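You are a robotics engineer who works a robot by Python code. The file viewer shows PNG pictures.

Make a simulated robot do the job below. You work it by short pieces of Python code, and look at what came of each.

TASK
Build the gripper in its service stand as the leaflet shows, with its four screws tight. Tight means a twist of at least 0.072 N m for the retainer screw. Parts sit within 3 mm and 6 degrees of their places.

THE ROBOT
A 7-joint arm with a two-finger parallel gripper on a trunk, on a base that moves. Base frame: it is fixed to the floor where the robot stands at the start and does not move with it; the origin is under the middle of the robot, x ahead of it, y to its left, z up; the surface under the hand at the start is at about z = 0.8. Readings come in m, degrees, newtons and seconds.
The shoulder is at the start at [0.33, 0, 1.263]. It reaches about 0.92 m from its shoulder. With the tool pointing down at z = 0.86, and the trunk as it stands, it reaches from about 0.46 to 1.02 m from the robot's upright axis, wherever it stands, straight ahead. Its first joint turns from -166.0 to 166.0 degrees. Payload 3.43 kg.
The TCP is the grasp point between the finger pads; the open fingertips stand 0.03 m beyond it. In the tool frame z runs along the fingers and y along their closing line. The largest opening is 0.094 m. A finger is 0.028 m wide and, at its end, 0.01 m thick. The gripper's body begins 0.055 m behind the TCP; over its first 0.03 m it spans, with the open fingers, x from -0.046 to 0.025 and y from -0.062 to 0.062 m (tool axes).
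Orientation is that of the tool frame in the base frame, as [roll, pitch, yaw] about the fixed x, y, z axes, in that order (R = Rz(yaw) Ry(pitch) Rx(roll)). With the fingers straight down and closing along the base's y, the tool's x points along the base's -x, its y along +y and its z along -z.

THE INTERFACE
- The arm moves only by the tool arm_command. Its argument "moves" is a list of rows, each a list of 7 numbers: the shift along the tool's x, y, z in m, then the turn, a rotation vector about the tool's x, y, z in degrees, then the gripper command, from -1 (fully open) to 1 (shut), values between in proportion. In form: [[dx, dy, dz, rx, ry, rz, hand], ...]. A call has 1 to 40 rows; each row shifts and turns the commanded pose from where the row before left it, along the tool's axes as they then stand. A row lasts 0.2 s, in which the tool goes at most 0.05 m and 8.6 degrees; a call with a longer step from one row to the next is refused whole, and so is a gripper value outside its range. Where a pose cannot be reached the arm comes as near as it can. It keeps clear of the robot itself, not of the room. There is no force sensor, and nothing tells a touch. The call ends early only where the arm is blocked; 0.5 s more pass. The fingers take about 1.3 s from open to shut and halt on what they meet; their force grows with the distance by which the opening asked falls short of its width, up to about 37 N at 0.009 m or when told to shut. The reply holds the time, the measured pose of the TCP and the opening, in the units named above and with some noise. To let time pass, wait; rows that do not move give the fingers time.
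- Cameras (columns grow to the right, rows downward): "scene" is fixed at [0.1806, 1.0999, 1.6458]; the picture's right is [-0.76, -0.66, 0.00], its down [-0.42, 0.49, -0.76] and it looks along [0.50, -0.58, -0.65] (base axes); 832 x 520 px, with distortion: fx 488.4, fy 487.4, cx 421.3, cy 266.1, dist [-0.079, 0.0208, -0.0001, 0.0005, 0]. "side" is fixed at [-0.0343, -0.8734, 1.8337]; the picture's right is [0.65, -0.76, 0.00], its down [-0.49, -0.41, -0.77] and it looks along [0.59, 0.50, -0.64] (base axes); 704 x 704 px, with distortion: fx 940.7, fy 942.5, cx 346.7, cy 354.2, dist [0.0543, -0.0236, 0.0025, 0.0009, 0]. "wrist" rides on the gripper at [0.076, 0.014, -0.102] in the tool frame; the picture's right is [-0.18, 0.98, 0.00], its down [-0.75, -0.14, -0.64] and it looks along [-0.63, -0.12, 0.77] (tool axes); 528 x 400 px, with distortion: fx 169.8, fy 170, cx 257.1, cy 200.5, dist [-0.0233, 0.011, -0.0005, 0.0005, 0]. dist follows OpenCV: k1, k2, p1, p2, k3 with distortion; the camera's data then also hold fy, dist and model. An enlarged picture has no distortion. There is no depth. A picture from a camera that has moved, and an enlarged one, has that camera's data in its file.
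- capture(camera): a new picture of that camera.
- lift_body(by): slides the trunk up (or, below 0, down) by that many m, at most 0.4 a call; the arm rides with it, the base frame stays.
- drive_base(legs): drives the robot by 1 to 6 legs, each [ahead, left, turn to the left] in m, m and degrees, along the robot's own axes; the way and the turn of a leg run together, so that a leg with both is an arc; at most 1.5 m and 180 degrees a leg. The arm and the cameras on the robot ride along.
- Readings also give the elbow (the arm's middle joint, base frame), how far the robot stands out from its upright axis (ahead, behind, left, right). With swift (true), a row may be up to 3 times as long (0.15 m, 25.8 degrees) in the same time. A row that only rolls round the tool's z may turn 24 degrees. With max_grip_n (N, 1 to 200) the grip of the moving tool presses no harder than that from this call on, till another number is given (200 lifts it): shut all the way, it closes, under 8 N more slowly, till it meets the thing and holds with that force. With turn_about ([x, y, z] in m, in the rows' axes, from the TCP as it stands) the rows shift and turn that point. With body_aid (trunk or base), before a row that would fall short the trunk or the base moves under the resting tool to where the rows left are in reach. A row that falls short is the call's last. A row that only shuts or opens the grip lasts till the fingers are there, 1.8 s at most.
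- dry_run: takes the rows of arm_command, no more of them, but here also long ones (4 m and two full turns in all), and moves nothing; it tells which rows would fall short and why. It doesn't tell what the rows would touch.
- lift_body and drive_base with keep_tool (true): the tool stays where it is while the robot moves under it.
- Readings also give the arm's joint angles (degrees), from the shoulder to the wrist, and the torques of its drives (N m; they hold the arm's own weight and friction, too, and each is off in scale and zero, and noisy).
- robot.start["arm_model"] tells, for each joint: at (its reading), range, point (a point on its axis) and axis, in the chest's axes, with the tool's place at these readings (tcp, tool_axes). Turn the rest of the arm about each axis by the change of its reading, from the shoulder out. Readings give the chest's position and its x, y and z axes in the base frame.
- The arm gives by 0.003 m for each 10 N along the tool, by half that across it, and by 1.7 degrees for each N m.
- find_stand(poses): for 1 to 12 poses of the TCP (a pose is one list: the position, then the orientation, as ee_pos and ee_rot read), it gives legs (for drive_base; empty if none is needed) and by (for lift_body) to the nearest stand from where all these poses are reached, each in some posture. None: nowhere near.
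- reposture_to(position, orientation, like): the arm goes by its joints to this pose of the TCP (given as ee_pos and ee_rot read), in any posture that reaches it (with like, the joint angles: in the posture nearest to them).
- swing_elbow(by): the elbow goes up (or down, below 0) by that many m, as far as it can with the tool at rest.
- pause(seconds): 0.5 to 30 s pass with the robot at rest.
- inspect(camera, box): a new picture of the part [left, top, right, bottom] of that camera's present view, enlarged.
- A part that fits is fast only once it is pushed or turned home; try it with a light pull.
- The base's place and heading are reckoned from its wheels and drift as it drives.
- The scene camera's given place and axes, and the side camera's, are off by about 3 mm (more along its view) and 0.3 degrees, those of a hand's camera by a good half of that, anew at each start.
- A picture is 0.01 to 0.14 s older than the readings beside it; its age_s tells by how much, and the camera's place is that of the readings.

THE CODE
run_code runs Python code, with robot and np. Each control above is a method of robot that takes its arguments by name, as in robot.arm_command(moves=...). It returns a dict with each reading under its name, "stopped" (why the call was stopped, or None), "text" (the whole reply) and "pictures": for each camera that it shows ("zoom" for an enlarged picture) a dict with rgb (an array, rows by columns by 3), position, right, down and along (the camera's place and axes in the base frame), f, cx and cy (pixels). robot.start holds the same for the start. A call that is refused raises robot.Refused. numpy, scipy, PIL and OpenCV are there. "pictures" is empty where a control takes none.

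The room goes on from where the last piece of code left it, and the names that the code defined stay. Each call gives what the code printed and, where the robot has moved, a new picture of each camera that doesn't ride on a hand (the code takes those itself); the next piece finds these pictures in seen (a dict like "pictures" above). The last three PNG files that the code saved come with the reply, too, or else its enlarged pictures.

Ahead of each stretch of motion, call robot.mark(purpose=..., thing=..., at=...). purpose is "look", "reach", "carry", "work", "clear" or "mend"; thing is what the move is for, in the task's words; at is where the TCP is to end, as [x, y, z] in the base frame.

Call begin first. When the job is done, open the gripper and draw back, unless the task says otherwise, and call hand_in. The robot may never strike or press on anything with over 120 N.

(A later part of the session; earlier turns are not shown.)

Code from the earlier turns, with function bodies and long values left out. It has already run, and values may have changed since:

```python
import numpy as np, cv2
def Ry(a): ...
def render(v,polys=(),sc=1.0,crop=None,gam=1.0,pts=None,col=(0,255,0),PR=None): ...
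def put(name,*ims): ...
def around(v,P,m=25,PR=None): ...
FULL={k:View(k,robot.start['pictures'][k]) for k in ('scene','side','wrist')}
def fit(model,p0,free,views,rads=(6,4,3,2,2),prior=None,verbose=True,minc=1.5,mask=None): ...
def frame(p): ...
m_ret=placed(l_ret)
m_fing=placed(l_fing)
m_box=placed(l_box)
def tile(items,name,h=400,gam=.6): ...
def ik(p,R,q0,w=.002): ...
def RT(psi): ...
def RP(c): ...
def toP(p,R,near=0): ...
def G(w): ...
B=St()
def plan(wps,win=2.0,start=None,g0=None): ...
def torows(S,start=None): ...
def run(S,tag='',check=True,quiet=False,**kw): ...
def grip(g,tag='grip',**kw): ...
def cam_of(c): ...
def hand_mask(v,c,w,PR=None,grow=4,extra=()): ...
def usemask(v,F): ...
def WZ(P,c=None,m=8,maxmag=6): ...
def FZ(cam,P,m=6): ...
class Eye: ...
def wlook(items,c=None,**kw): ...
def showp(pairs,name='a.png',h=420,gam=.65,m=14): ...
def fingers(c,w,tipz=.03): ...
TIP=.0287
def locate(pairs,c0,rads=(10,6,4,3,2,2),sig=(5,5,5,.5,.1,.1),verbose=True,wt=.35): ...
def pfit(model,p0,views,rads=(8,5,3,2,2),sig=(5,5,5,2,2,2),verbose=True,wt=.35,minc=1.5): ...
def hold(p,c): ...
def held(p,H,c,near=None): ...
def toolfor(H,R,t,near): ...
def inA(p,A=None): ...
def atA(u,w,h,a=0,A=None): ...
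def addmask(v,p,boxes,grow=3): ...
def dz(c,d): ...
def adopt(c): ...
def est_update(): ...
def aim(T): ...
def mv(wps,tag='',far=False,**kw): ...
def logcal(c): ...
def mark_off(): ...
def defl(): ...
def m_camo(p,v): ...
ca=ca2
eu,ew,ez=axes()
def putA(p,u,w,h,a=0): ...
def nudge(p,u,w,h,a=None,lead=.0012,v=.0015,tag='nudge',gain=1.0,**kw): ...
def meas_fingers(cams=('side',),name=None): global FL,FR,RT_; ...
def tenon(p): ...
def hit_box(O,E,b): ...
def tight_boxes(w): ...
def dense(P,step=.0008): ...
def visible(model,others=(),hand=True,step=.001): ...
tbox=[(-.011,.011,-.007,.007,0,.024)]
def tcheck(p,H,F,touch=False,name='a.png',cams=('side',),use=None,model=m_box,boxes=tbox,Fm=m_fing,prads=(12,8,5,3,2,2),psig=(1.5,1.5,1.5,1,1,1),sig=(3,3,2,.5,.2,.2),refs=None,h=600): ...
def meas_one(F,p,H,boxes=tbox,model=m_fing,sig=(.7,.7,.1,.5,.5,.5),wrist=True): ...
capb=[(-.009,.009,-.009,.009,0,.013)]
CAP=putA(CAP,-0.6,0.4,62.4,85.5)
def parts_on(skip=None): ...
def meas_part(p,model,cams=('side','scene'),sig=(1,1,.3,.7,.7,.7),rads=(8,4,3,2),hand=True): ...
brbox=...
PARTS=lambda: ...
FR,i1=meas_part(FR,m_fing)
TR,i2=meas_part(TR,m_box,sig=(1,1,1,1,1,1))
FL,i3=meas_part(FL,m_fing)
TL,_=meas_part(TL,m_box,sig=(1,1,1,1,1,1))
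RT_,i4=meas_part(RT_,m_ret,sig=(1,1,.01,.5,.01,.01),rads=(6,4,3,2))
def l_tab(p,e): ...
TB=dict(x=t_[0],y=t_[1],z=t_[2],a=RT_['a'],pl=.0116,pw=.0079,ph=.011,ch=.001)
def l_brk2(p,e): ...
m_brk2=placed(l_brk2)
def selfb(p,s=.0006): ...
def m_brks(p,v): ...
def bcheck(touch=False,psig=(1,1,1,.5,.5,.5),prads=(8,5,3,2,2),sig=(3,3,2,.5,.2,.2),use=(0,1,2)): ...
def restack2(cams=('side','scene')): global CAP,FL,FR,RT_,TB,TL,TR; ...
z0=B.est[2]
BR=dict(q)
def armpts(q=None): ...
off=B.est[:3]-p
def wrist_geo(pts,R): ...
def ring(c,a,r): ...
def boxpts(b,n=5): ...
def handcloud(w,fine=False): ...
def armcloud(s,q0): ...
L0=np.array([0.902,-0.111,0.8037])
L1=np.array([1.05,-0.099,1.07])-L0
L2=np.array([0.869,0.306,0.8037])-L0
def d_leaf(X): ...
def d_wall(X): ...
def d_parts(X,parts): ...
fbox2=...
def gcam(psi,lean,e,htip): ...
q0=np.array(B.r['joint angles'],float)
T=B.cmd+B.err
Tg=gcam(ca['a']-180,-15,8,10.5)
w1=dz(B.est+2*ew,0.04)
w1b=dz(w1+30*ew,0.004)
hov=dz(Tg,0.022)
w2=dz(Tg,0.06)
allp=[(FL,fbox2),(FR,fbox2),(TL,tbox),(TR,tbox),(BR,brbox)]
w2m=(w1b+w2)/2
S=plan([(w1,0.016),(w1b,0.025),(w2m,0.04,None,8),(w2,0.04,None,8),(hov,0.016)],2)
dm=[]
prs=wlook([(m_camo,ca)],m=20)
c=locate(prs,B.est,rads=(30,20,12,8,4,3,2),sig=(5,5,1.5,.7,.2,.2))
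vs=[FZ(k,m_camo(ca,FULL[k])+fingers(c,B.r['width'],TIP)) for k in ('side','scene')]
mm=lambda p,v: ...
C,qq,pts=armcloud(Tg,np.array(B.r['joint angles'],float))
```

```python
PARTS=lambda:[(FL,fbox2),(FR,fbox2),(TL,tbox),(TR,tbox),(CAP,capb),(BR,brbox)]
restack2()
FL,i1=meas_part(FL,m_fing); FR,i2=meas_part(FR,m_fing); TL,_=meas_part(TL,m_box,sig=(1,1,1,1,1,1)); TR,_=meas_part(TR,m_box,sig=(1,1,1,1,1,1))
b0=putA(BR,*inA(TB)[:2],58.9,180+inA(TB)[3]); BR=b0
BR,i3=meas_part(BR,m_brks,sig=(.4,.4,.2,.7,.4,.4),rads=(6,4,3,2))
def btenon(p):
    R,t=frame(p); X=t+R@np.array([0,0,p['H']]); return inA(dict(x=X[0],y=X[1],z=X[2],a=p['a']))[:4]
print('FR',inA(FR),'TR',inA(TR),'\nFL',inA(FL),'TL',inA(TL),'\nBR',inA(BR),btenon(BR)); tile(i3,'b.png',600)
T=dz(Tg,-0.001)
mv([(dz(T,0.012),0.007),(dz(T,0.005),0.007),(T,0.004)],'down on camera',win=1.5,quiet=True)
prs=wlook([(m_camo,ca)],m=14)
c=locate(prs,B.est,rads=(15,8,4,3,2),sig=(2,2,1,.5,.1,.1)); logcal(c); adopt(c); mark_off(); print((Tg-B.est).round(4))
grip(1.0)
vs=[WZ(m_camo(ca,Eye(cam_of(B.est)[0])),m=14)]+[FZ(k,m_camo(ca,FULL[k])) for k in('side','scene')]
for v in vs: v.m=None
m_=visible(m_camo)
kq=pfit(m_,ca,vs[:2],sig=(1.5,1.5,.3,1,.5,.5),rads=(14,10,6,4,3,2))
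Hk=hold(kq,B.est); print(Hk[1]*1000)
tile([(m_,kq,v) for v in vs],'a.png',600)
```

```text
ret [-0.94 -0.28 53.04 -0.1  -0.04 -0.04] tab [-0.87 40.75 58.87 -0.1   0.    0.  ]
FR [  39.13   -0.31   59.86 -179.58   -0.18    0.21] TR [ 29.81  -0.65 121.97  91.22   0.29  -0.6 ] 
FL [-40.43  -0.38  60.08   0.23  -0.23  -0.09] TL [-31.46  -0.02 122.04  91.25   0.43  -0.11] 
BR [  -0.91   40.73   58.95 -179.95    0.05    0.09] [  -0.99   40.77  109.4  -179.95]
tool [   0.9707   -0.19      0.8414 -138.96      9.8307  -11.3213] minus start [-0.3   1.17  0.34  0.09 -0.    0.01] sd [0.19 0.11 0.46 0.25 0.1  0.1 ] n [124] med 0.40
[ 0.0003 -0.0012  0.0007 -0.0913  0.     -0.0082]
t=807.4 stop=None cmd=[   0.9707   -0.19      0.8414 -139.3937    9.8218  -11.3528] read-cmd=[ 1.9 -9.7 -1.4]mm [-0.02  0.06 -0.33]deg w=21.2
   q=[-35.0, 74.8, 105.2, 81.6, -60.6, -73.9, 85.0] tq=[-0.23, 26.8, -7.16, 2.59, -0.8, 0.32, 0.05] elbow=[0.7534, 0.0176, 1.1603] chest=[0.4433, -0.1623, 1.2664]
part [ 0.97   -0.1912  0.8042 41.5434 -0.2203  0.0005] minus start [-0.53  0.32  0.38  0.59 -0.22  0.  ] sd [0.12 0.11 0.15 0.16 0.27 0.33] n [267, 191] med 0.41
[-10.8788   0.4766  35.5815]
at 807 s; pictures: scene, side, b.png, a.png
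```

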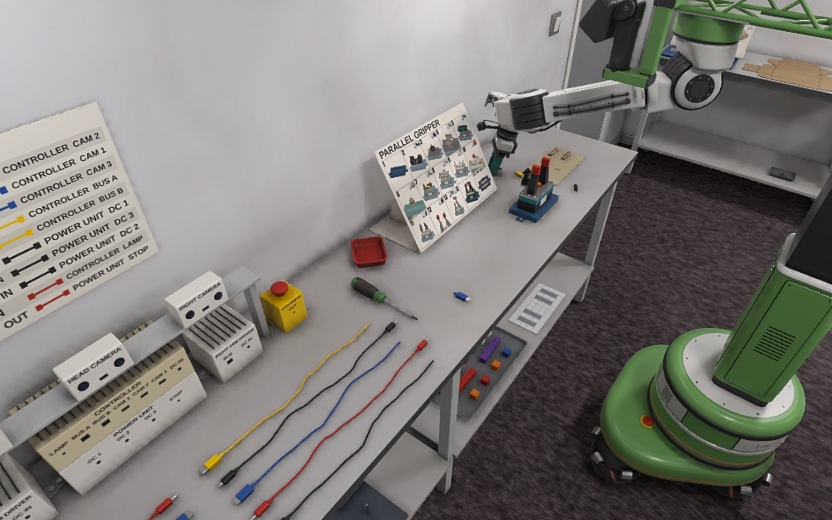

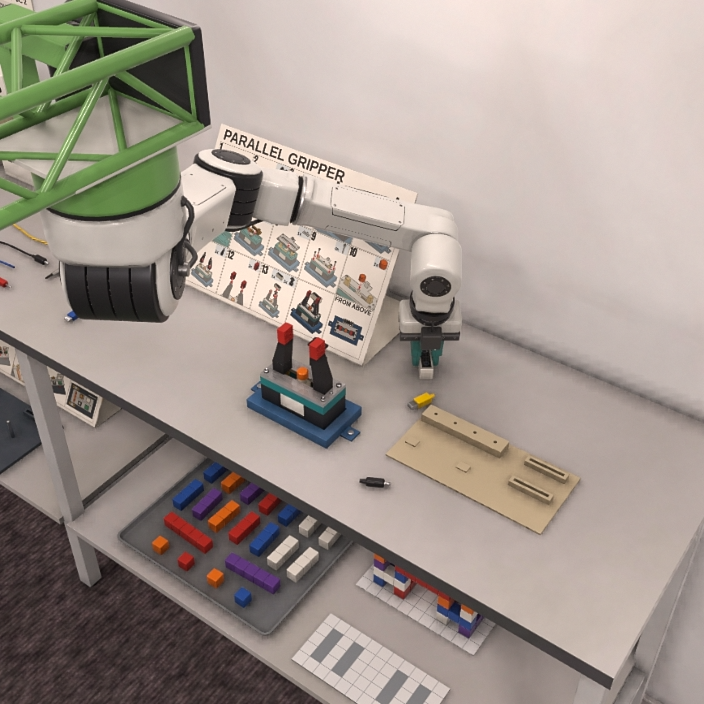

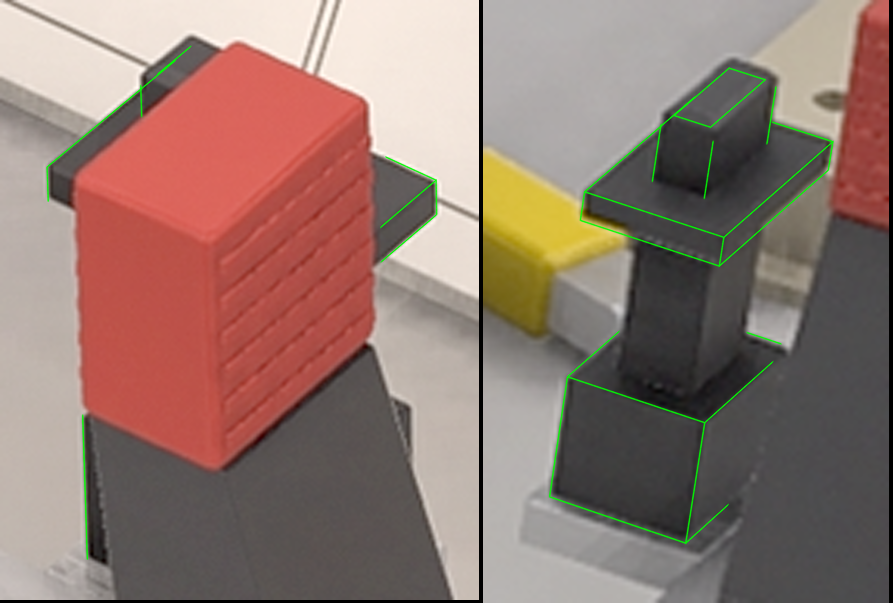

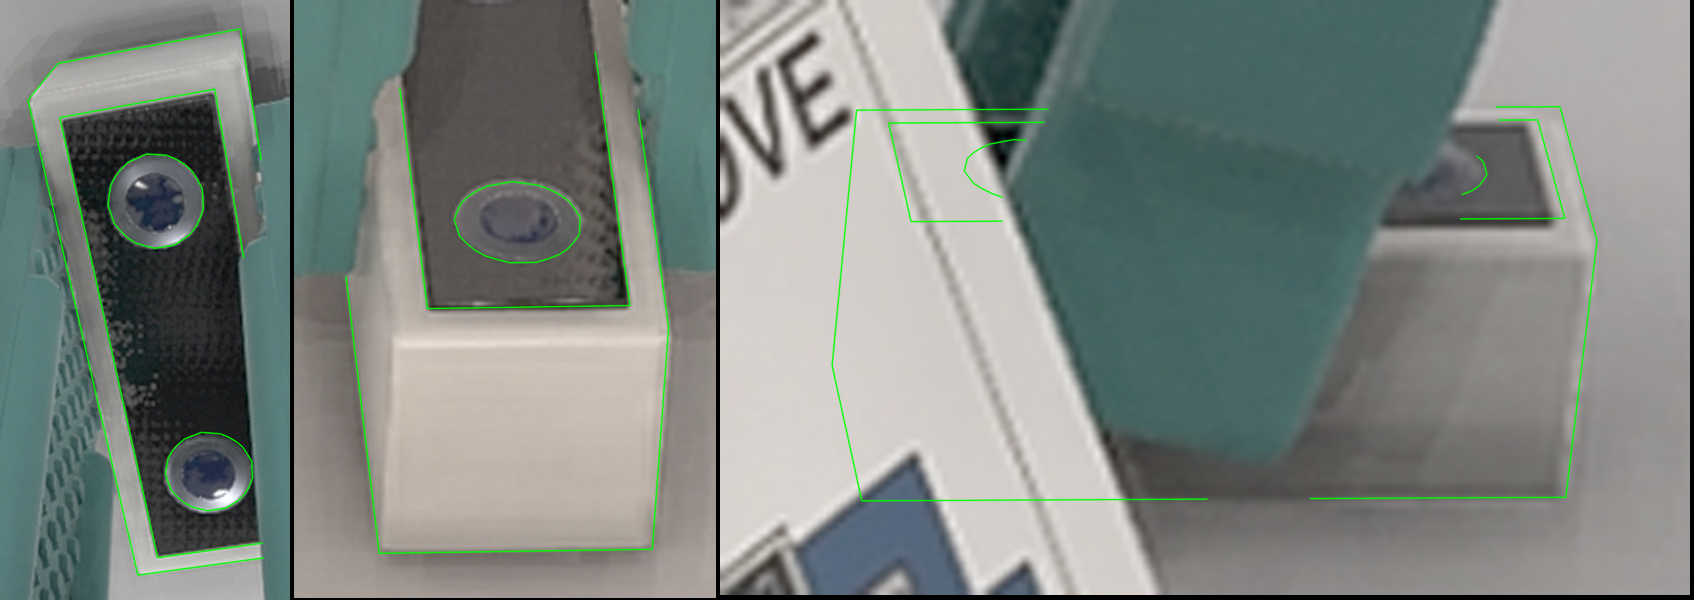

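```python
ku,kw,kh,ka=btenon(BR)
T=toolfor(Hk,*atA(ku,kw,117.0,180.0),-85); print(T)
Tc=T+2*ew
w1=dz(B.est,0.035); w1[:2]+=[-0.008,-0.004]; w3=dz(Tc+22*ew+2*eu,0.009); w2=(w1+w3)/2; w2[:3]+=[-0.008,-0.018,0.018]
B.err=np.zeros(6)
S=plan([(w1,0.018),(w2,0.04,None,8),(w3,0.035,None,8),(dz(Tc,0.003),0.01),(Tc,0.004)],2)
kbox=[(-.0282,.0282,-.0108,.0108,0,.0231)]; Kc=boxpts(kbox[0],9)@Hk[0].T+Hk[1]
allp=[(FL,fbox2),(FR,fbox2),(TL,tbox),(TR,tbox),(BR,brbox)]
qq=np.array(B.r['joint angles'],float); dm=[]
for i,s in enumerate(S):
    C,qq,pts=armcloud(s[:6],qq); Hc_=np.vstack([handcloud(.0216,True),Kc])@RP(s).T+s[:3]; dm.append([d_leaf(np.vstack([C,Hc_])),d_parts(np.vstack([C,Hc_]),allp)])
print((np.array(dm).T*1e3).round(0))
assert np.min(dm,0)[0]>.028 and np.min(dm,0)[1]>.006
robot.mark(purpose='carry',thing='camera onto the bracket',at=[float(x) for x in dz(T,-0.0166)[:3]])
run(S,'camera to bracket'); est_update()
def kcheck(touch=False,psig=(1,1,1,.5,.5,.5),prads=(8,5,3,2,2),sig=(3,3,2,.5,.2,.2),use=(0,1,2)):
    exp=B.cmd+B.err; B.est=exp.copy()
    if touch: B.est[2]+=max(defl()[2],0)/1000
    oth=lambda skip=None:[x for x in PARTS() if x[0] is not skip]+[(held(kq,Hk,B.est),[(-.029,.029,-.0115,.0115,-.0005,.024)])]
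    mr=visible(m_ret,oth,step=.002); mb=visible(m_brks,lambda:oth(BR))
    e=Eye(cam_of(B.est)[0]); prs=[(WZ(m(p,e),m=12),mm,p) for m,mm,p in((m_ret,mr,RT_),(m_fing,visible(m_fing,lambda:oth(FL)),FL),(m_box,visible(m_box,lambda:oth(TL)),TL))]
    for v,_,_ in prs: v.m=hand_mask(v,B.est,B.r['width'],grow=3)
    c=B.est
    for rads in((20,12,6),(4,3,2)): c=locate(prs,c,rads=rads,sig=sig,verbose=rads[0]==4); B.est=c
    if touch: print('pressed back by',((c-exp)[:3]*1000).round(2))
    else: logcal(c); adopt(c); mark_off()
    hp=held(kq,Hk,c); P=m_camo(hp,FULL['side'])+[x for x in m_brk2(BR,FULL['side'])]
    vs=[WZ(P,m=10)]+[FZ(k,P) for k in('scene','side')]
    for v in vs: v.m=None
    mv_=visible(m_camo,PARTS())
    q=pfit(mv_,hp,[vs[i] for i in use],sig=psig,rads=prads); print('part',inA(q),'by hand',inA(hp))
    ims=[]
    for v in vs:
        cr=around(v,P,25); sc=650/(cr[3]-cr[1]); ims.append(render(v,mv_(q,v)+mb(BR,v),sc,cr,.6))
    put('a.png',*ims); B.vs=vs; B.prs=prs
    return q
q=kcheck(sig=(5,5,3,.5,.2,.2)); showp(B.prs,'b.png'); print(btenon(BR))
```

```text
[  0.8001  -0.1028   0.9679 -86.0352  14.9423   1.2404]
[[ 34.  33.  26.  28.  39.  54.  64.  81. 101. 115. 125. 130. 132. 132.]
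 [100.  99.  94.  85.  78.  63.  53.  33.  22.  17.  13.  10.   8.   7.]]
Traceback (most recent call last):
  File "code249", line 13, in <module>
    assert np.min(dm,0)[0]>.028 and np.min(dm,0)[1]>.006
           ^^^^^^^^^^^^^^^^^^^^^^^^^^^^^^^^^^^^^^^^^^^^^
AssertionError
at 807 s; pictures: none, as the robot has not moved
```

```python
w2=w1+(w3-w1)*0.5; w2[3:]=(w1+(w3-w1)*0.33)[3:]; w2[:3]+=[-0.010,-0.022,0.018]
S=plan([(w1,0.018),(w2,0.04,None,8),(w3,0.035,None,8),(dz(Tc,0.003),0.01),(Tc,0.004)],2)
qq=np.array(B.r['joint angles'],float); dm=[]
for i,s in enumerate(S):
    C,qq,pts=armcloud(s[:6],qq); Hc_=np.vstack([handcloud(.0216,True),Kc])@RP(s).T+s[:3]; dm.append([d_leaf(np.vstack([C,Hc_])),d_parts(np.vstack([C,Hc_]),allp)])
print((np.array(dm).T*1e3).round(0))
assert np.min(dm,0)[0]>.028 and np.min(dm,0)[1]>.006
robot.mark(purpose='carry',thing='camera onto the bracket',at=[float(x) for x in dz(T,-0.0166)[:3]])
run(S,'camera to bracket'); est_update()
def kcheck(touch=False,psig=(1,1,1,.5,.5,.5),prads=(8,5,3,2,2),sig=(3,3,2,.5,.2,.2),use=(0,1,2)):
    exp=B.cmd+B.err; B.est=exp.copy()
    if touch: B.est[2]+=max(defl()[2],0)/1000
    oth=lambda skip=None:[x for x in PARTS() if x[0] is not skip]+[(held(kq,Hk,B.est),[(-.029,.029,-.0115,.0115,-.0005,.024)])]
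    mr=visible(m_ret,oth,step=.002); mb=visible(m_brks,lambda:oth(BR))
    e=Eye(cam_of(B.est)[0]); prs=[(WZ(m(p,e),m=12),mm,p) for m,mm,p in((m_ret,mr,RT_),(m_fing,visible(m_fing,lambda:oth(FL)),FL),(m_box,visible(m_box,lambda:oth(TL)),TL))]
    for v,_,_ in prs: v.m=hand_mask(v,B.est,B.r['width'],grow=3)
    c=B.est
    for rads in((20,12,6),(4,3,2)): c=locate(prs,c,rads=rads,sig=sig,verbose=rads[0]==4); B.est=c
    if touch: print('pressed back by',((c-exp)[:3]*1000).round(2))
    else: logcal(c); adopt(c); mark_off()
    hp=held(kq,Hk,c); P=m_camo(hp,FULL['side'])+[x for x in m_brk2(BR,FULL['side'])]
    vs=[WZ(P,m=10)]+[FZ(k,P) for k in('scene','side')]
    for v in vs: v.m=None
    mv_=visible(m_camo,PARTS())
    q=pfit(mv_,hp,[vs[i] for i in use],sig=psig,rads=prads); print('part',inA(q),'by hand',inA(hp))
    ims=[]
    for v in vs:
        cr=around(v,P,25); sc=650/(cr[3]-cr[1]); ims.append(render(v,mv_(q,v)+mb(BR,v),sc,cr,.6))
    put('a.png',*ims); B.vs=vs; B.prs=prs
    return q
q=kcheck(sig=(5,5,3,.5,.2,.2)); showp(B.prs,'b.png'); print(btenon(BR))
```

```text
[[ 34.  33.  27.  31.  48.  61.  69.  80.  94. 108. 118. 125. 131. 132. 132.]
 [100.  99.  94.  82.  69.  54.  49.  35.  25.  19.  16.  13.  10.   8.   7.]]
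Traceback (most recent call last):
  File "code250", line 7, in <module>
    assert np.min(dm,0)[0]>.028 and np.min(dm,0)[1]>.006
           ^^^^^^^^^^^^^^^^^^^^^^^^^^^^^^^^^^^^^^^^^^^^^
AssertionError
at 807 s; pictures: none, as the robot has not moved
```

```python
w1=dz(B.est,0.035); w1[:2]+=[-0.004,-0.012]
S=plan([(w1,0.018),(w2,0.04,None,8),(w3,0.035,None,8),(dz(Tc,0.003),0.01),(Tc,0.004)],2)
qq=np.array(B.r['joint angles'],float); dm=[]
for i,s in enumerate(S):
    C,qq,pts=armcloud(s[:6],qq); Hc_=np.vstack([handcloud(.0216,True),Kc])@RP(s).T+s[:3]; dm.append([d_leaf(np.vstack([C,Hc_])),d_parts(np.vstack([C,Hc_]),allp)])
print((np.array(dm).T*1e3).round(0))
def kcheck(touch=False,psig=(1,1,1,.5,.5,.5),prads=(8,5,3,2,2),sig=(3,3,2,.5,.2,.2),use=(0,1,2)):
    exp=B.cmd+B.err; B.est=exp.copy()
    if touch: B.est[2]+=max(defl()[2],0)/1000
    oth=lambda skip=None:[x for x in PARTS() if x[0] is not skip]+[(held(kq,Hk,B.est),[(-.029,.029,-.0115,.0115,-.0005,.024)])]
    mr=visible(m_ret,oth,step=.002); mb=visible(m_brks,lambda:oth(BR))
    e=Eye(cam_of(B.est)[0]); prs=[(WZ(m(p,e),m=12),mm,p) for m,mm,p in((m_ret,mr,RT_),(m_fing,visible(m_fing,lambda:oth(FL)),FL),(m_box,visible(m_box,lambda:oth(TL)),TL))]
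    for v,_,_ in prs: v.m=hand_mask(v,B.est,B.r['width'],grow=3)
    c=B.est
    for rads in((20,12,6),(4,3,2)): c=locate(prs,c,rads=rads,sig=sig,verbose=rads[0]==4); B.est=c
    if touch: print('pressed back by',((c-exp)[:3]*1000).round(2))
    else: logcal(c); adopt(c); mark_off()
    hp=held(kq,Hk,c); P=m_camo(hp,FULL['side'])+[x for x in m_brk2(BR,FULL['side'])]
    vs=[WZ(P,m=10)]+[FZ(k,P) for k in('scene','side')]
    for v in vs: v.m=None
    mv_=visible(m_camo,PARTS())
    q=pfit(mv_,hp,[vs[i] for i in use],sig=psig,rads=prads); print('part',inA(q),'by hand',inA(hp))
    ims=[]
    for v in vs:
        cr=around(v,P,25); sc=650/(cr[3]-cr[1]); ims.append(render(v,mv_(q,v)+mb(BR,v),sc,cr,.6))
    put('a.png',*ims); B.vs=vs; B.prs=prs
    return q
assert np.min(dm,0)[0]>.028 and np.min(dm,0)[1]>.006
robot.mark(purpose='carry',thing='camera onto the bracket',at=[float(x) for x in dz(T,-0.0166)[:3]])
run(S,'camera to bracket'); est_update()
q=kcheck(sig=(5,5,3,.5,.2,.2)); showp(B.prs,'b.png'); print(btenon(BR))
```

```text
[[ 34.  37.  34.  32.  48.  61.  69.  79.  93. 107. 117. 125. 131. 132. 132.]
 [101. 103. 100.  88.  74.  56.  50.  36.  26.  20.  16.  13.  10.   8.   7.]]
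t=810.7 stop=None cmd=[  0.8021  -0.1027   0.9679 -86.0352  14.9423   1.2404] read-cmd=[  2.3 -11.9  -2.8]mm [ 0.27 -0.1   0.15]deg w=21.2
   q=[-57.4, 82.1, 99.6, 117.0, -72.3, -98.7, 26.1] tq=[-0.21, 21.53, -6.81, 2.59, -1.07, 0.01, -0.03] elbow=[0.6658, 0.1296, 1.209] chest=[0.4423, -0.1622, 1.264]
tool [  0.8006  -0.106    0.9666 -85.9554  14.8723   1.2903] minus start [-0.03  0.17  0.09  0.11 -0.1  -0.03] sd [0.26 0.2  0.46 0.2  0.09 0.11] n [132, 175, 140] med 0.59
part [ 0.801  -0.1076  0.929  94.5279 -0.0111 -0.0513] minus start [-0.03 -0.26 -0.43 -0.05 -0.05 -0.12] sd [0.12 0.13 0.12 0.17 0.31 0.27] n [259, 220, 95] med 0.62
part [   2.54   40.93  115.26 -179.97   -0.01   -0.05] by hand [   2.28   40.99  115.69 -179.92    0.03    0.07]
[  -0.99   40.77  109.4  -179.95]
at 811 s; pictures: scene, side, a.png, b.png
```

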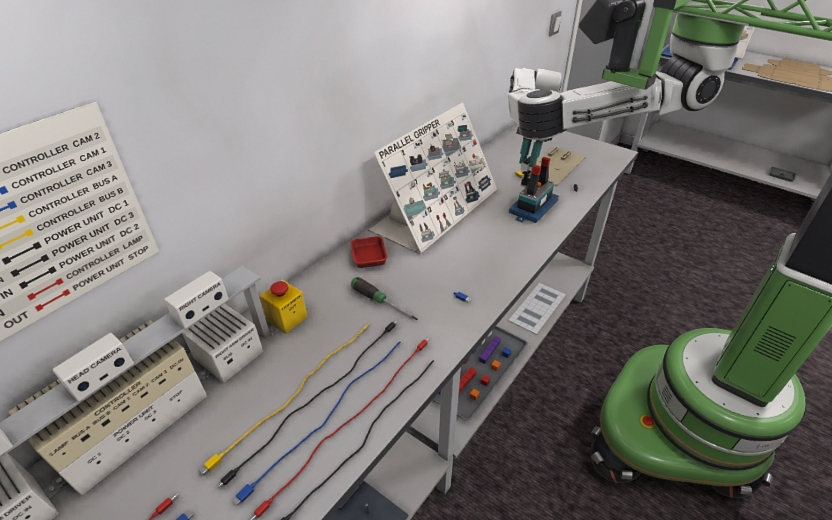

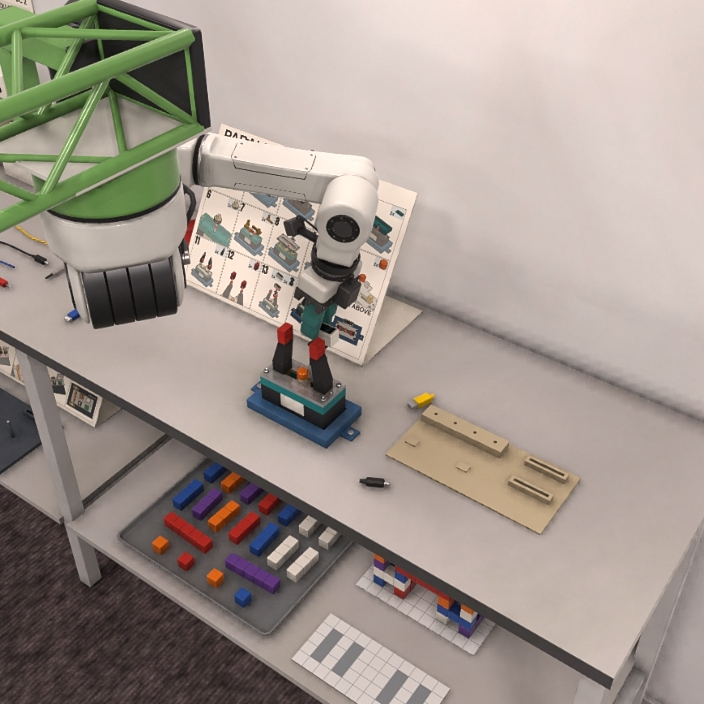

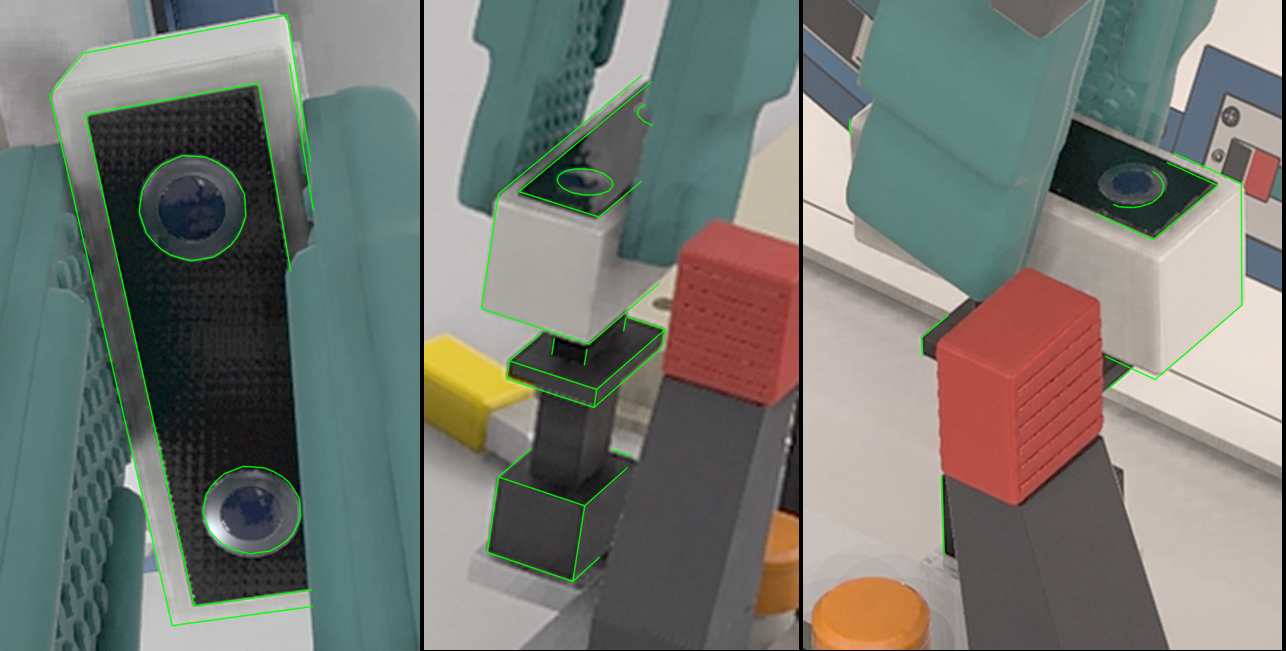

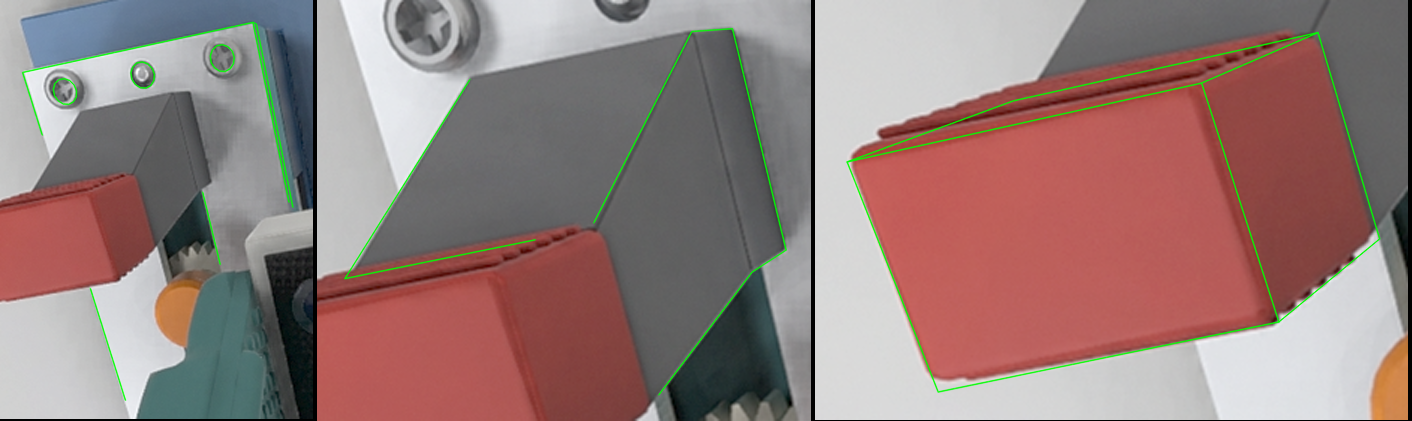

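```python
vs=B.vs; mv_=visible(m_camo,PARTS())
def maskvis(v,F): 
    return np.ones(len(F),bool)
# visibility as an image mask, so that the model's points stay the same while its size is fitted
for v in vs:
    v.m=hand_mask(v,B.est,B.r['width']+.001,grow=0)
    for p,b in PARTS():
        if p is not BR and v.cam=='side': addmask(v,p,b,3)
q1=fit(m_camo,q,['x','y','z','L','l','d','H','W','w'],vs,rads=(8,5,3,2,2),mask=usemask); q1.pop('_pts'); print(inA(q1))
for v in vs: v.m=None
q2=pfit(mv_,q1,vs,sig=(1,1,1,.5,.5,.5),rads=(5,3,2,2)); print(inA(q2))
q3=pfit(mv_,q1,vs[1:],sig=(1,1,1,.5,.5,.5),rads=(5,3,2,2)); print('fixed cameras only',inA(q3))
tile([(mv_,q2,v) for v in vs],'a.png',620)
```

```text
x=801.09(0.06) y=-107.66(0.03) z=929.19(0.19) L=57.26(0.12) l=51.84(0.07) d=16.00(0.09) H=22.80(0.21) W=21.40(0.14) w=16.08(0.17) | n [74, 36, 43] med 0.29
[   2.61   41.05  115.49 -179.97   -0.01   -0.05]
part [ 0.8011 -0.1077  0.9293 94.5469 -0.1736  0.1025] minus start [ 0.01 -0.06  0.06  0.02 -0.16  0.15] sd [0.11 0.1  0.11 0.16 0.31 0.23] n [260, 223, 105] med 0.47
[   2.67   41.05  115.55 -179.95   -0.17    0.1 ]
part [ 0.8013 -0.1075  0.929  94.8093  0.0645  0.1429] minus start [ 0.26  0.12 -0.23  0.28  0.08  0.19] sd [0.2  0.25 0.19 0.36 0.42 0.34] n [224, 104] med 0.39
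fixed cameras only [   2.51   41.31  115.26 -179.69    0.06    0.14]
at 811 s; pictures: a.png
```

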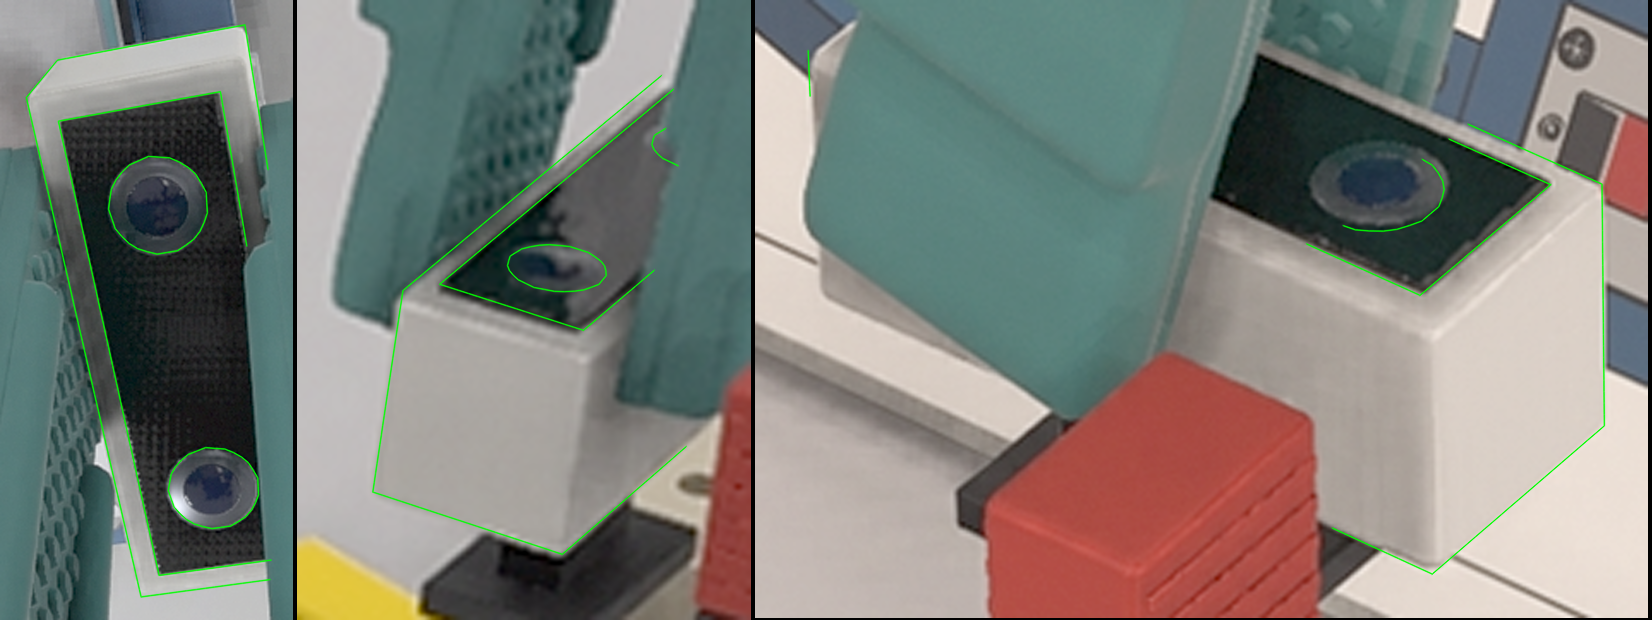

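```python
kq=q2; Hk=hold(kq,B.est)
nudge(kq,ku,kw,112.3,None,v=.0015,gain=.92)
q=kcheck(psig=(.5,.5,.5,.5,.5,.5),prads=(5,3,2,2)); print(btenon(BR))
```

```text
t=812.0 stop=None cmd=[  0.8001  -0.1027   0.9633 -86.0352  14.9423   1.2404] read-cmd=[ 2.6 -8.9  0.8]mm [ 0.27 -0.1   0.15]deg w=21.2
   q=[-57.8, 82.0, 99.8, 117.0, -72.0, -98.4, 26.5] tq=[-0.24, 21.37, -6.9, 2.45, -1.02, 0.01, 0.04] elbow=[0.6669, 0.1305, 1.2065] chest=[0.4423, -0.1622, 1.264]
tool [  0.8001  -0.1036   0.9639 -85.8967  15.2448   1.2287] minus start [-0.23 -0.16 -0.21 -0.17  0.04 -0.06] sd [0.24 0.17 0.45 0.19 0.08 0.11] n [113, 179, 122] med 0.59
part [ 0.8008 -0.105   0.9275 94.6417 -0.2492  0.03  ] minus start [0.15 0.12 0.91 0.05 0.03 0.29] sd [0.12 0.1  0.12 0.18 0.33 0.24] n [248, 220, 94] med 0.54
part [  -0.08   41.01  113.82 -179.86   -0.25    0.03] by hand [   0.03   40.85  112.9  -179.91   -0.28   -0.26]
[  -0.99   40.77  109.4  -179.95]
at 812 s; pictures: scene, side, a.png
```

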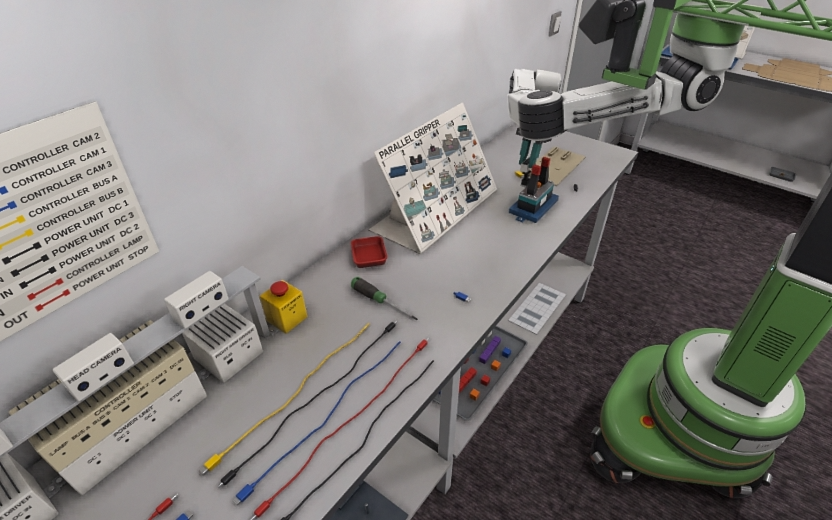

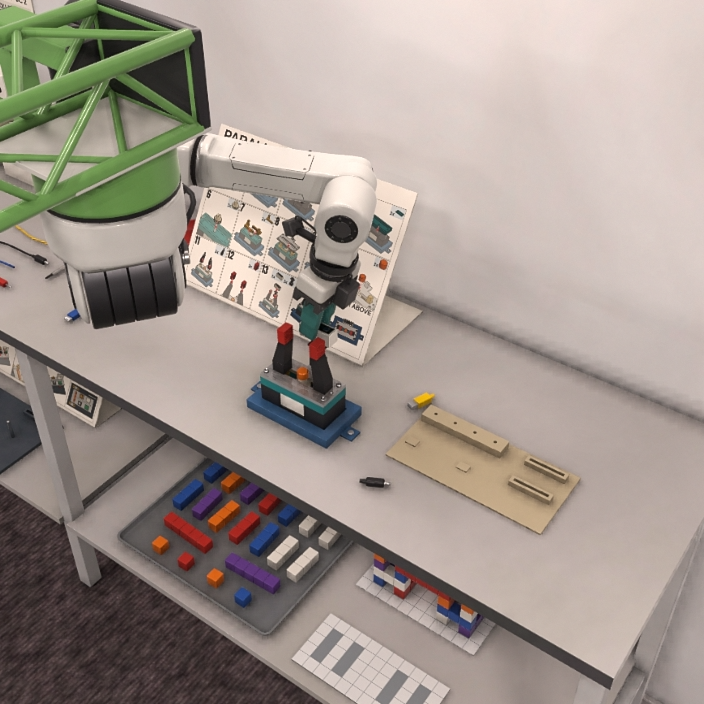

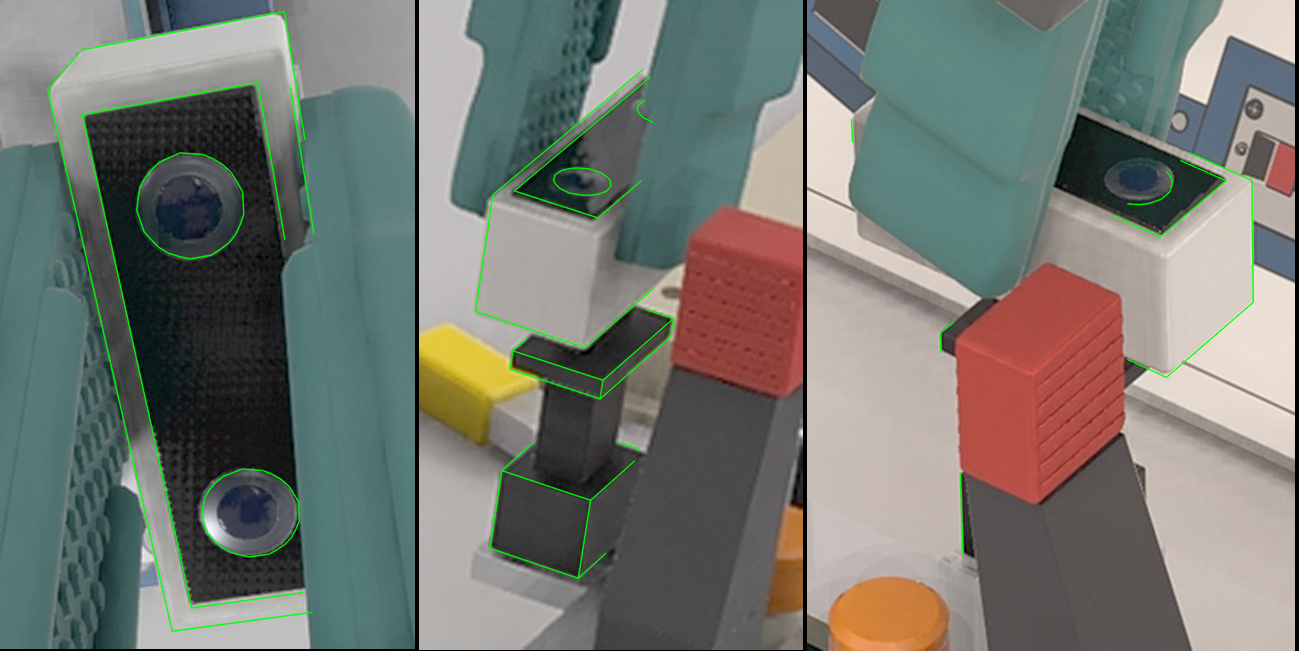

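```python
kq=q; Hk=hold(kq,B.est)
T=B.est-0.85*eu-0.25*ew
mv([(dz(T,-0.002),0.001),(dz(T,-0.005),0.001),(dz(T,-0.0075),0.0013)],'camera down',win=1)
print(defl().round(1)); q=kcheck(touch=True,psig=(.5,.5,.8,.5,.5,.5),prads=(6,4,3,2,2)); print(btenon(BR))
```

```text
t=814.2 stop=None cmd=[  0.7998  -0.1028   0.9564 -86.0352  14.9423   1.2404] read-cmd=[ 2.6 -6.2  0.4]mm [ 0.27 -0.1   0.15]deg w=21.2
   q=[-58.2, 81.5, 100.6, 116.7, -71.1, -97.9, 27.0] tq=[-0.11, 21.44, -6.74, 2.55, -1.09, -0.02, 0.1] elbow=[0.6594, 0.1322, 1.202] chest=[0.4423, -0.1622, 1.264]
[ 0.6  1.6 -0.  -0.  -0.  -0. ]
tool [  0.7999  -0.1012   0.9566 -85.9129  15.3431   1.2163] minus start [-0.16 -0.11 -0.14 -0.11  0.02 -0.03] sd [0.23 0.17 0.41 0.19 0.08 0.11] n [109, 176, 139] med 0.63
pressed back by [0.09 1.63 0.17]
part [ 0.8006 -0.1025  0.9205 94.5807 -0.2083  0.0174] minus start [-0.01  0.01  0.29 -0.04  0.06  0.08] sd [0.12 0.11 0.13 0.17 0.33 0.24] n [243, 219, 87] med 0.55
part [  -2.61   40.97  106.78 -179.92   -0.21    0.02] by hand [  -2.6    40.99  106.49 -179.87   -0.26   -0.07]
[  -0.99   40.77  109.4  -179.95]
at 814 s; pictures: scene, side, a.png
```

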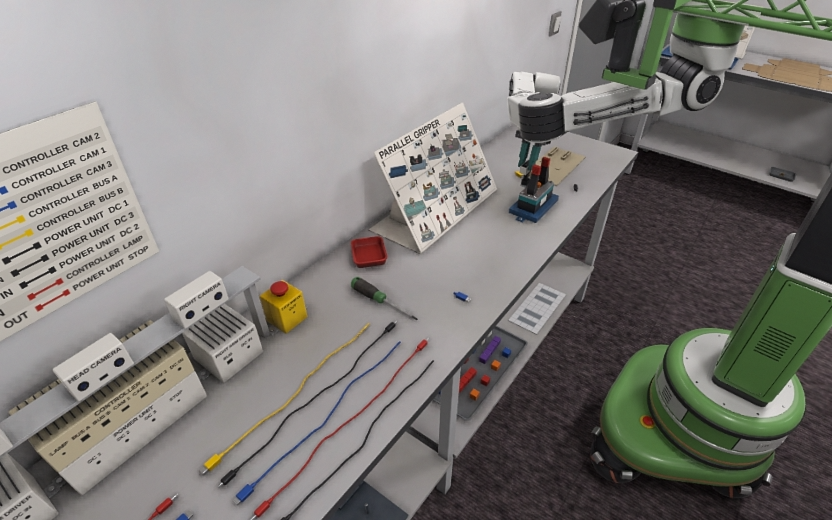

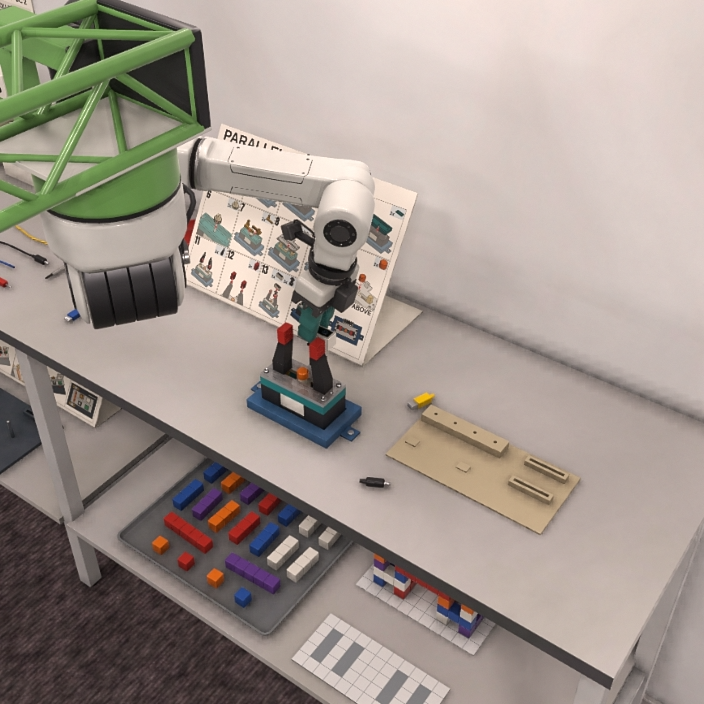

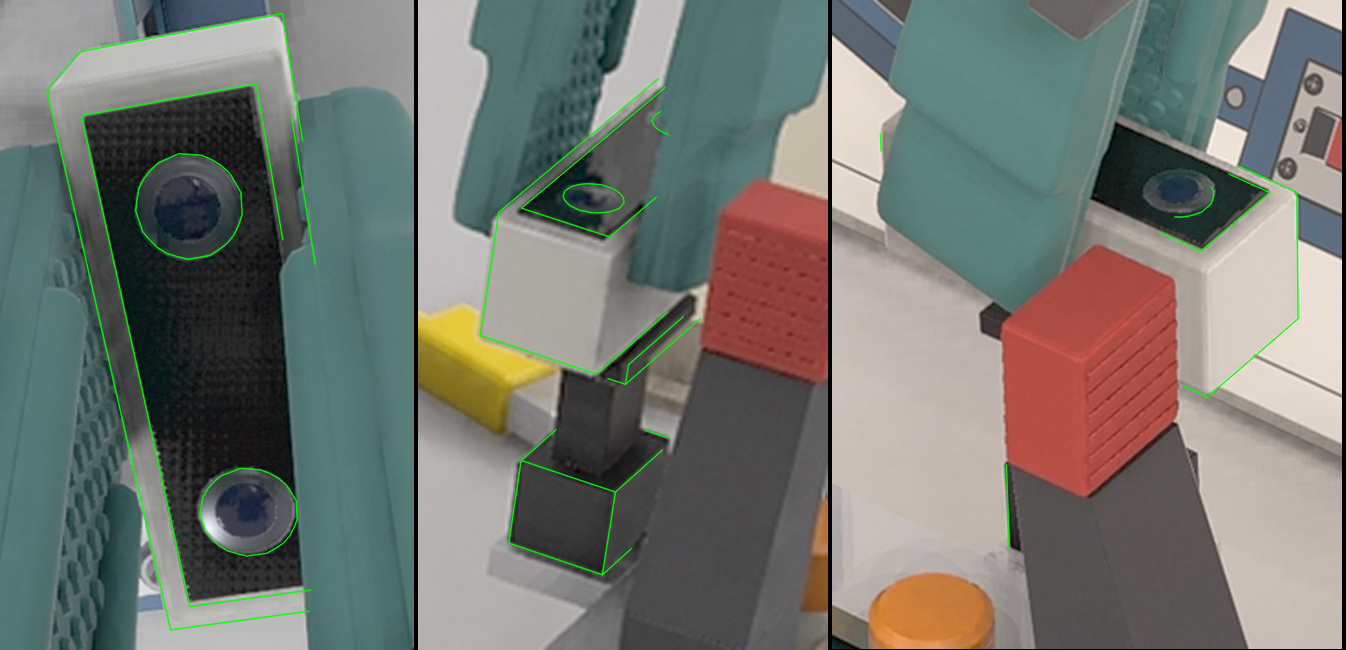

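```python
adopt(B.est); mark_off()
T=B.est+1.5*eu-0.2*ew
mv([(dz(T,-0.002),0.001),(dz(T,-0.0055),0.0013)],'camera down',win=1)
print(defl().round(1)); q=kcheck(touch=True,psig=(.5,.5,.8,.5,.5,.5),prads=(6,4,3,2,2)); print(btenon(BR))
```

```text
t=815.7 stop=None cmd=[  0.7998  -0.1027   0.9511 -86.0352  14.9423   1.2404] read-cmd=[ 2.2 -7.7  0.3]mm [ 0.27 -0.    0.16]deg w=21.2
   q=[-57.9, 81.0, 101.1, 116.3, -70.5, -97.7, 26.8] tq=[0.4, 21.53, -6.26, 2.45, -0.85, 0.23, 0.0] elbow=[0.6648, 0.1301, 1.1985] chest=[0.4422, -0.1621, 1.2641]
[-0.8 -0.   0.9  0.1  0.   0.1]
tool [  0.7999  -0.103    0.9515 -85.9293  15.3453   1.2256] minus start [-0.18 -0.11 -0.11 -0.18 -0.02 -0.03] sd [0.22 0.16 0.38 0.18 0.08 0.12] n [112, 177, 125] med 0.58
pressed back by [ 0.06 -0.3   0.41]
part [ 0.8006 -0.1043  0.9154 94.5405 -0.2488 -0.138 ] minus start [ 0.03  0.03  0.34 -0.07  0.   -0.07] sd [0.13 0.11 0.12 0.17 0.35 0.24] n [238, 225, 90] med 0.49
part [  -0.82   40.85  101.74 -179.96   -0.25   -0.14] by hand [  -0.8    40.82  101.4  -179.89   -0.25   -0.07]
[  -0.99   40.77  109.4  -179.95]
at 816 s; pictures: scene, side, a.png
```

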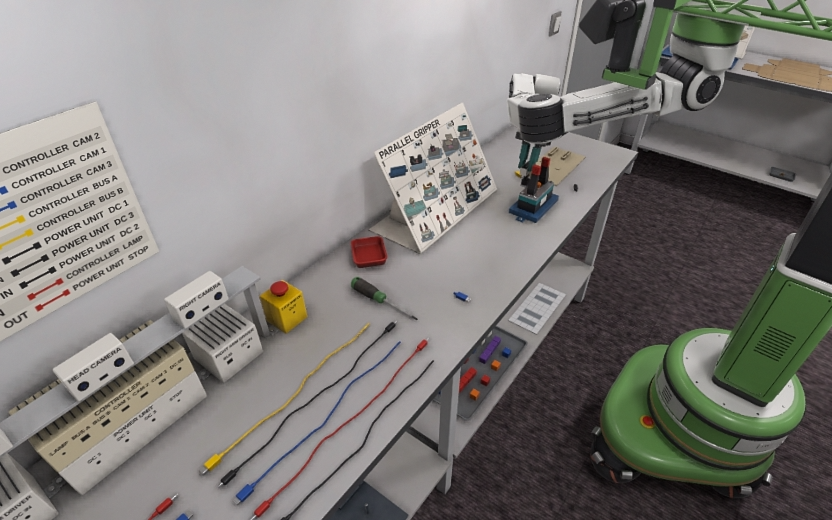

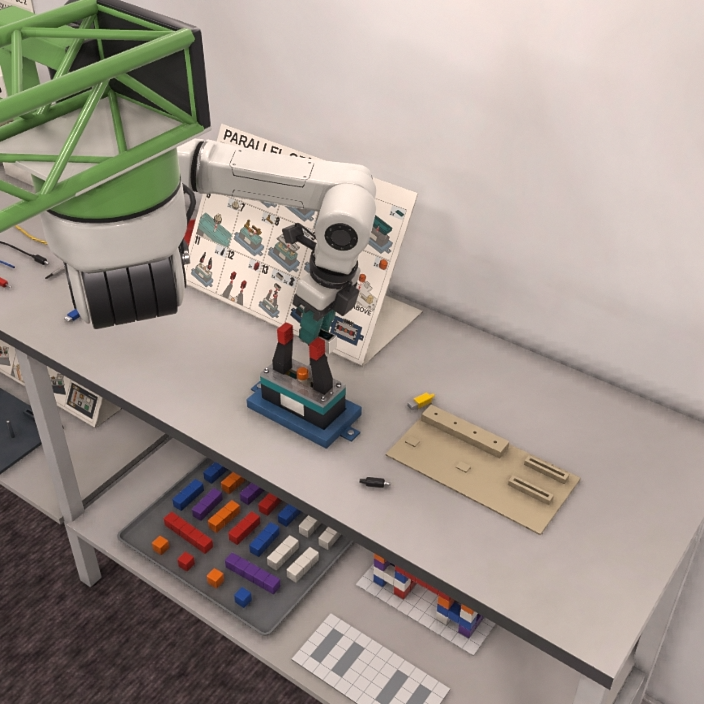

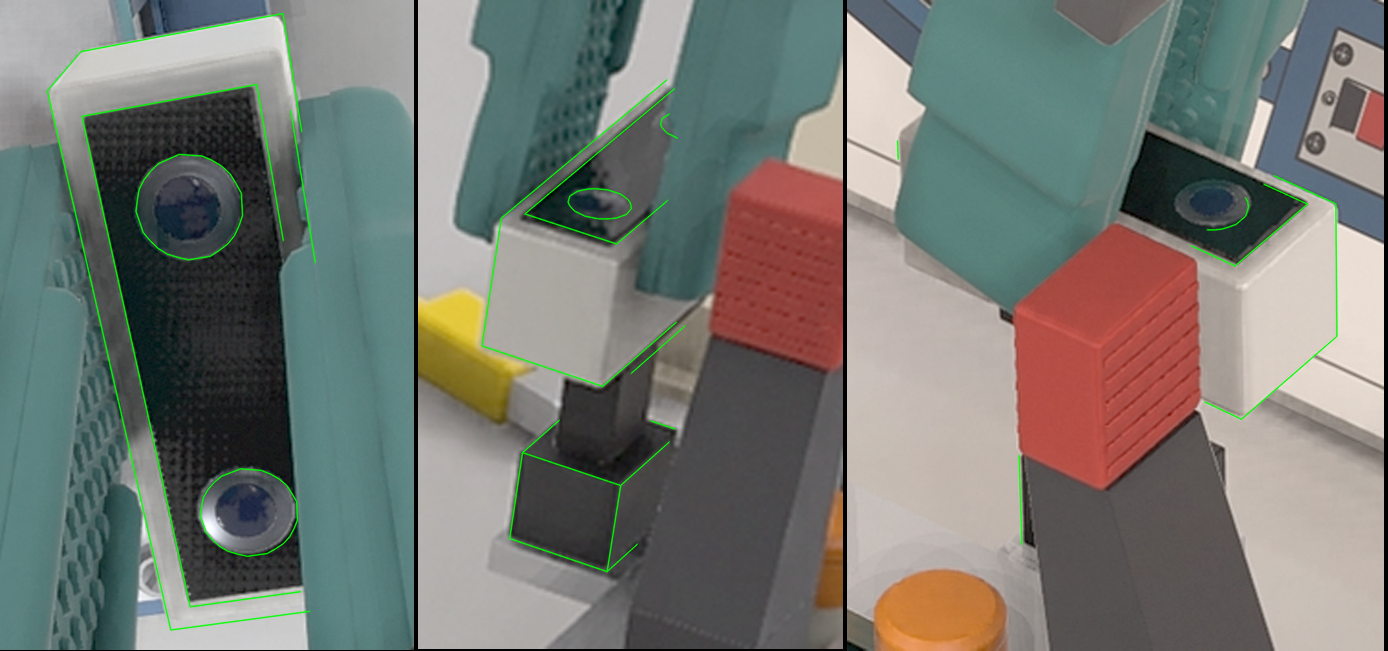

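```python
robot.mark(purpose='work',thing='press camera home on the bracket',at=[float(x) for x in dz(B.est,-0.0012)[:3]])
T=B.cmd+B.err-0.4*eu
mv([(dz(T,-0.0068),0.0016)],'camera home',win=1)
print(defl().round(1)); restack2(); q=kcheck(touch=True,psig=(.5,.5,.8,.5,.5,.5),prads=(6,4,3,2,2)); print(btenon(BR))
r_,i4=meas_part(RT_,m_ret,sig=(1,1,.5,.5,1,.5),rads=(8,6,4,3,2)); print('ret',inA(r_))
```

```text
t=817.1 stop=None cmd=[  0.7998  -0.1023   0.9443 -86.0352  14.9423   1.2404] read-cmd=[ 2.7 -8.1  6.7]mm [0.26 0.   0.06]deg w=21.2
   q=[-57.8, 80.9, 101.1, 116.2, -70.3, -97.7, 26.8] tq=[-0.75, 14.54, 0.21, 1.98, 0.12, 1.38, 0.12] elbow=[0.6644, 0.1295, 1.2] chest=[0.4418, -0.1622, 1.2643]
[ 0.3 -0.5  7.2  0.   0.1 -0. ]
ret [-1.1   0.78 53.04 -0.04 -0.04 -0.04] tab [-1.08 41.81 58.87 -0.04 -0.    0.  ]
tool [  0.8002  -0.1028   0.9516 -85.6923  15.4001   0.6932] minus start [-0.26 -0.15 -0.18 -0.18  0.02 -0.11] sd [0.22 0.16 0.39 0.18 0.08 0.11] n [113, 176, 133] med 0.63
pressed back by [ 0.45 -0.46  7.26]
part [ 0.8013 -0.104   0.9149 94.6633 -0.8782 -0.2621] minus start [-0.05 -0.05 -0.29 -0.1  -0.03 -0.18] sd [0.12 0.1  0.12 0.17 0.33 0.24] n [252, 225, 84] med 0.53
part [  -0.98   41.52  101.17 -179.83   -0.88   -0.26] by hand [  -1.02   41.57  101.45 -179.73   -0.84   -0.08]
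[  -0.99   40.77  109.4  -179.95]
ret [-0.9   0.38 53.33  0.02 -0.62 -0.  ]
at 817 s; pictures: scene, side, a.png
```

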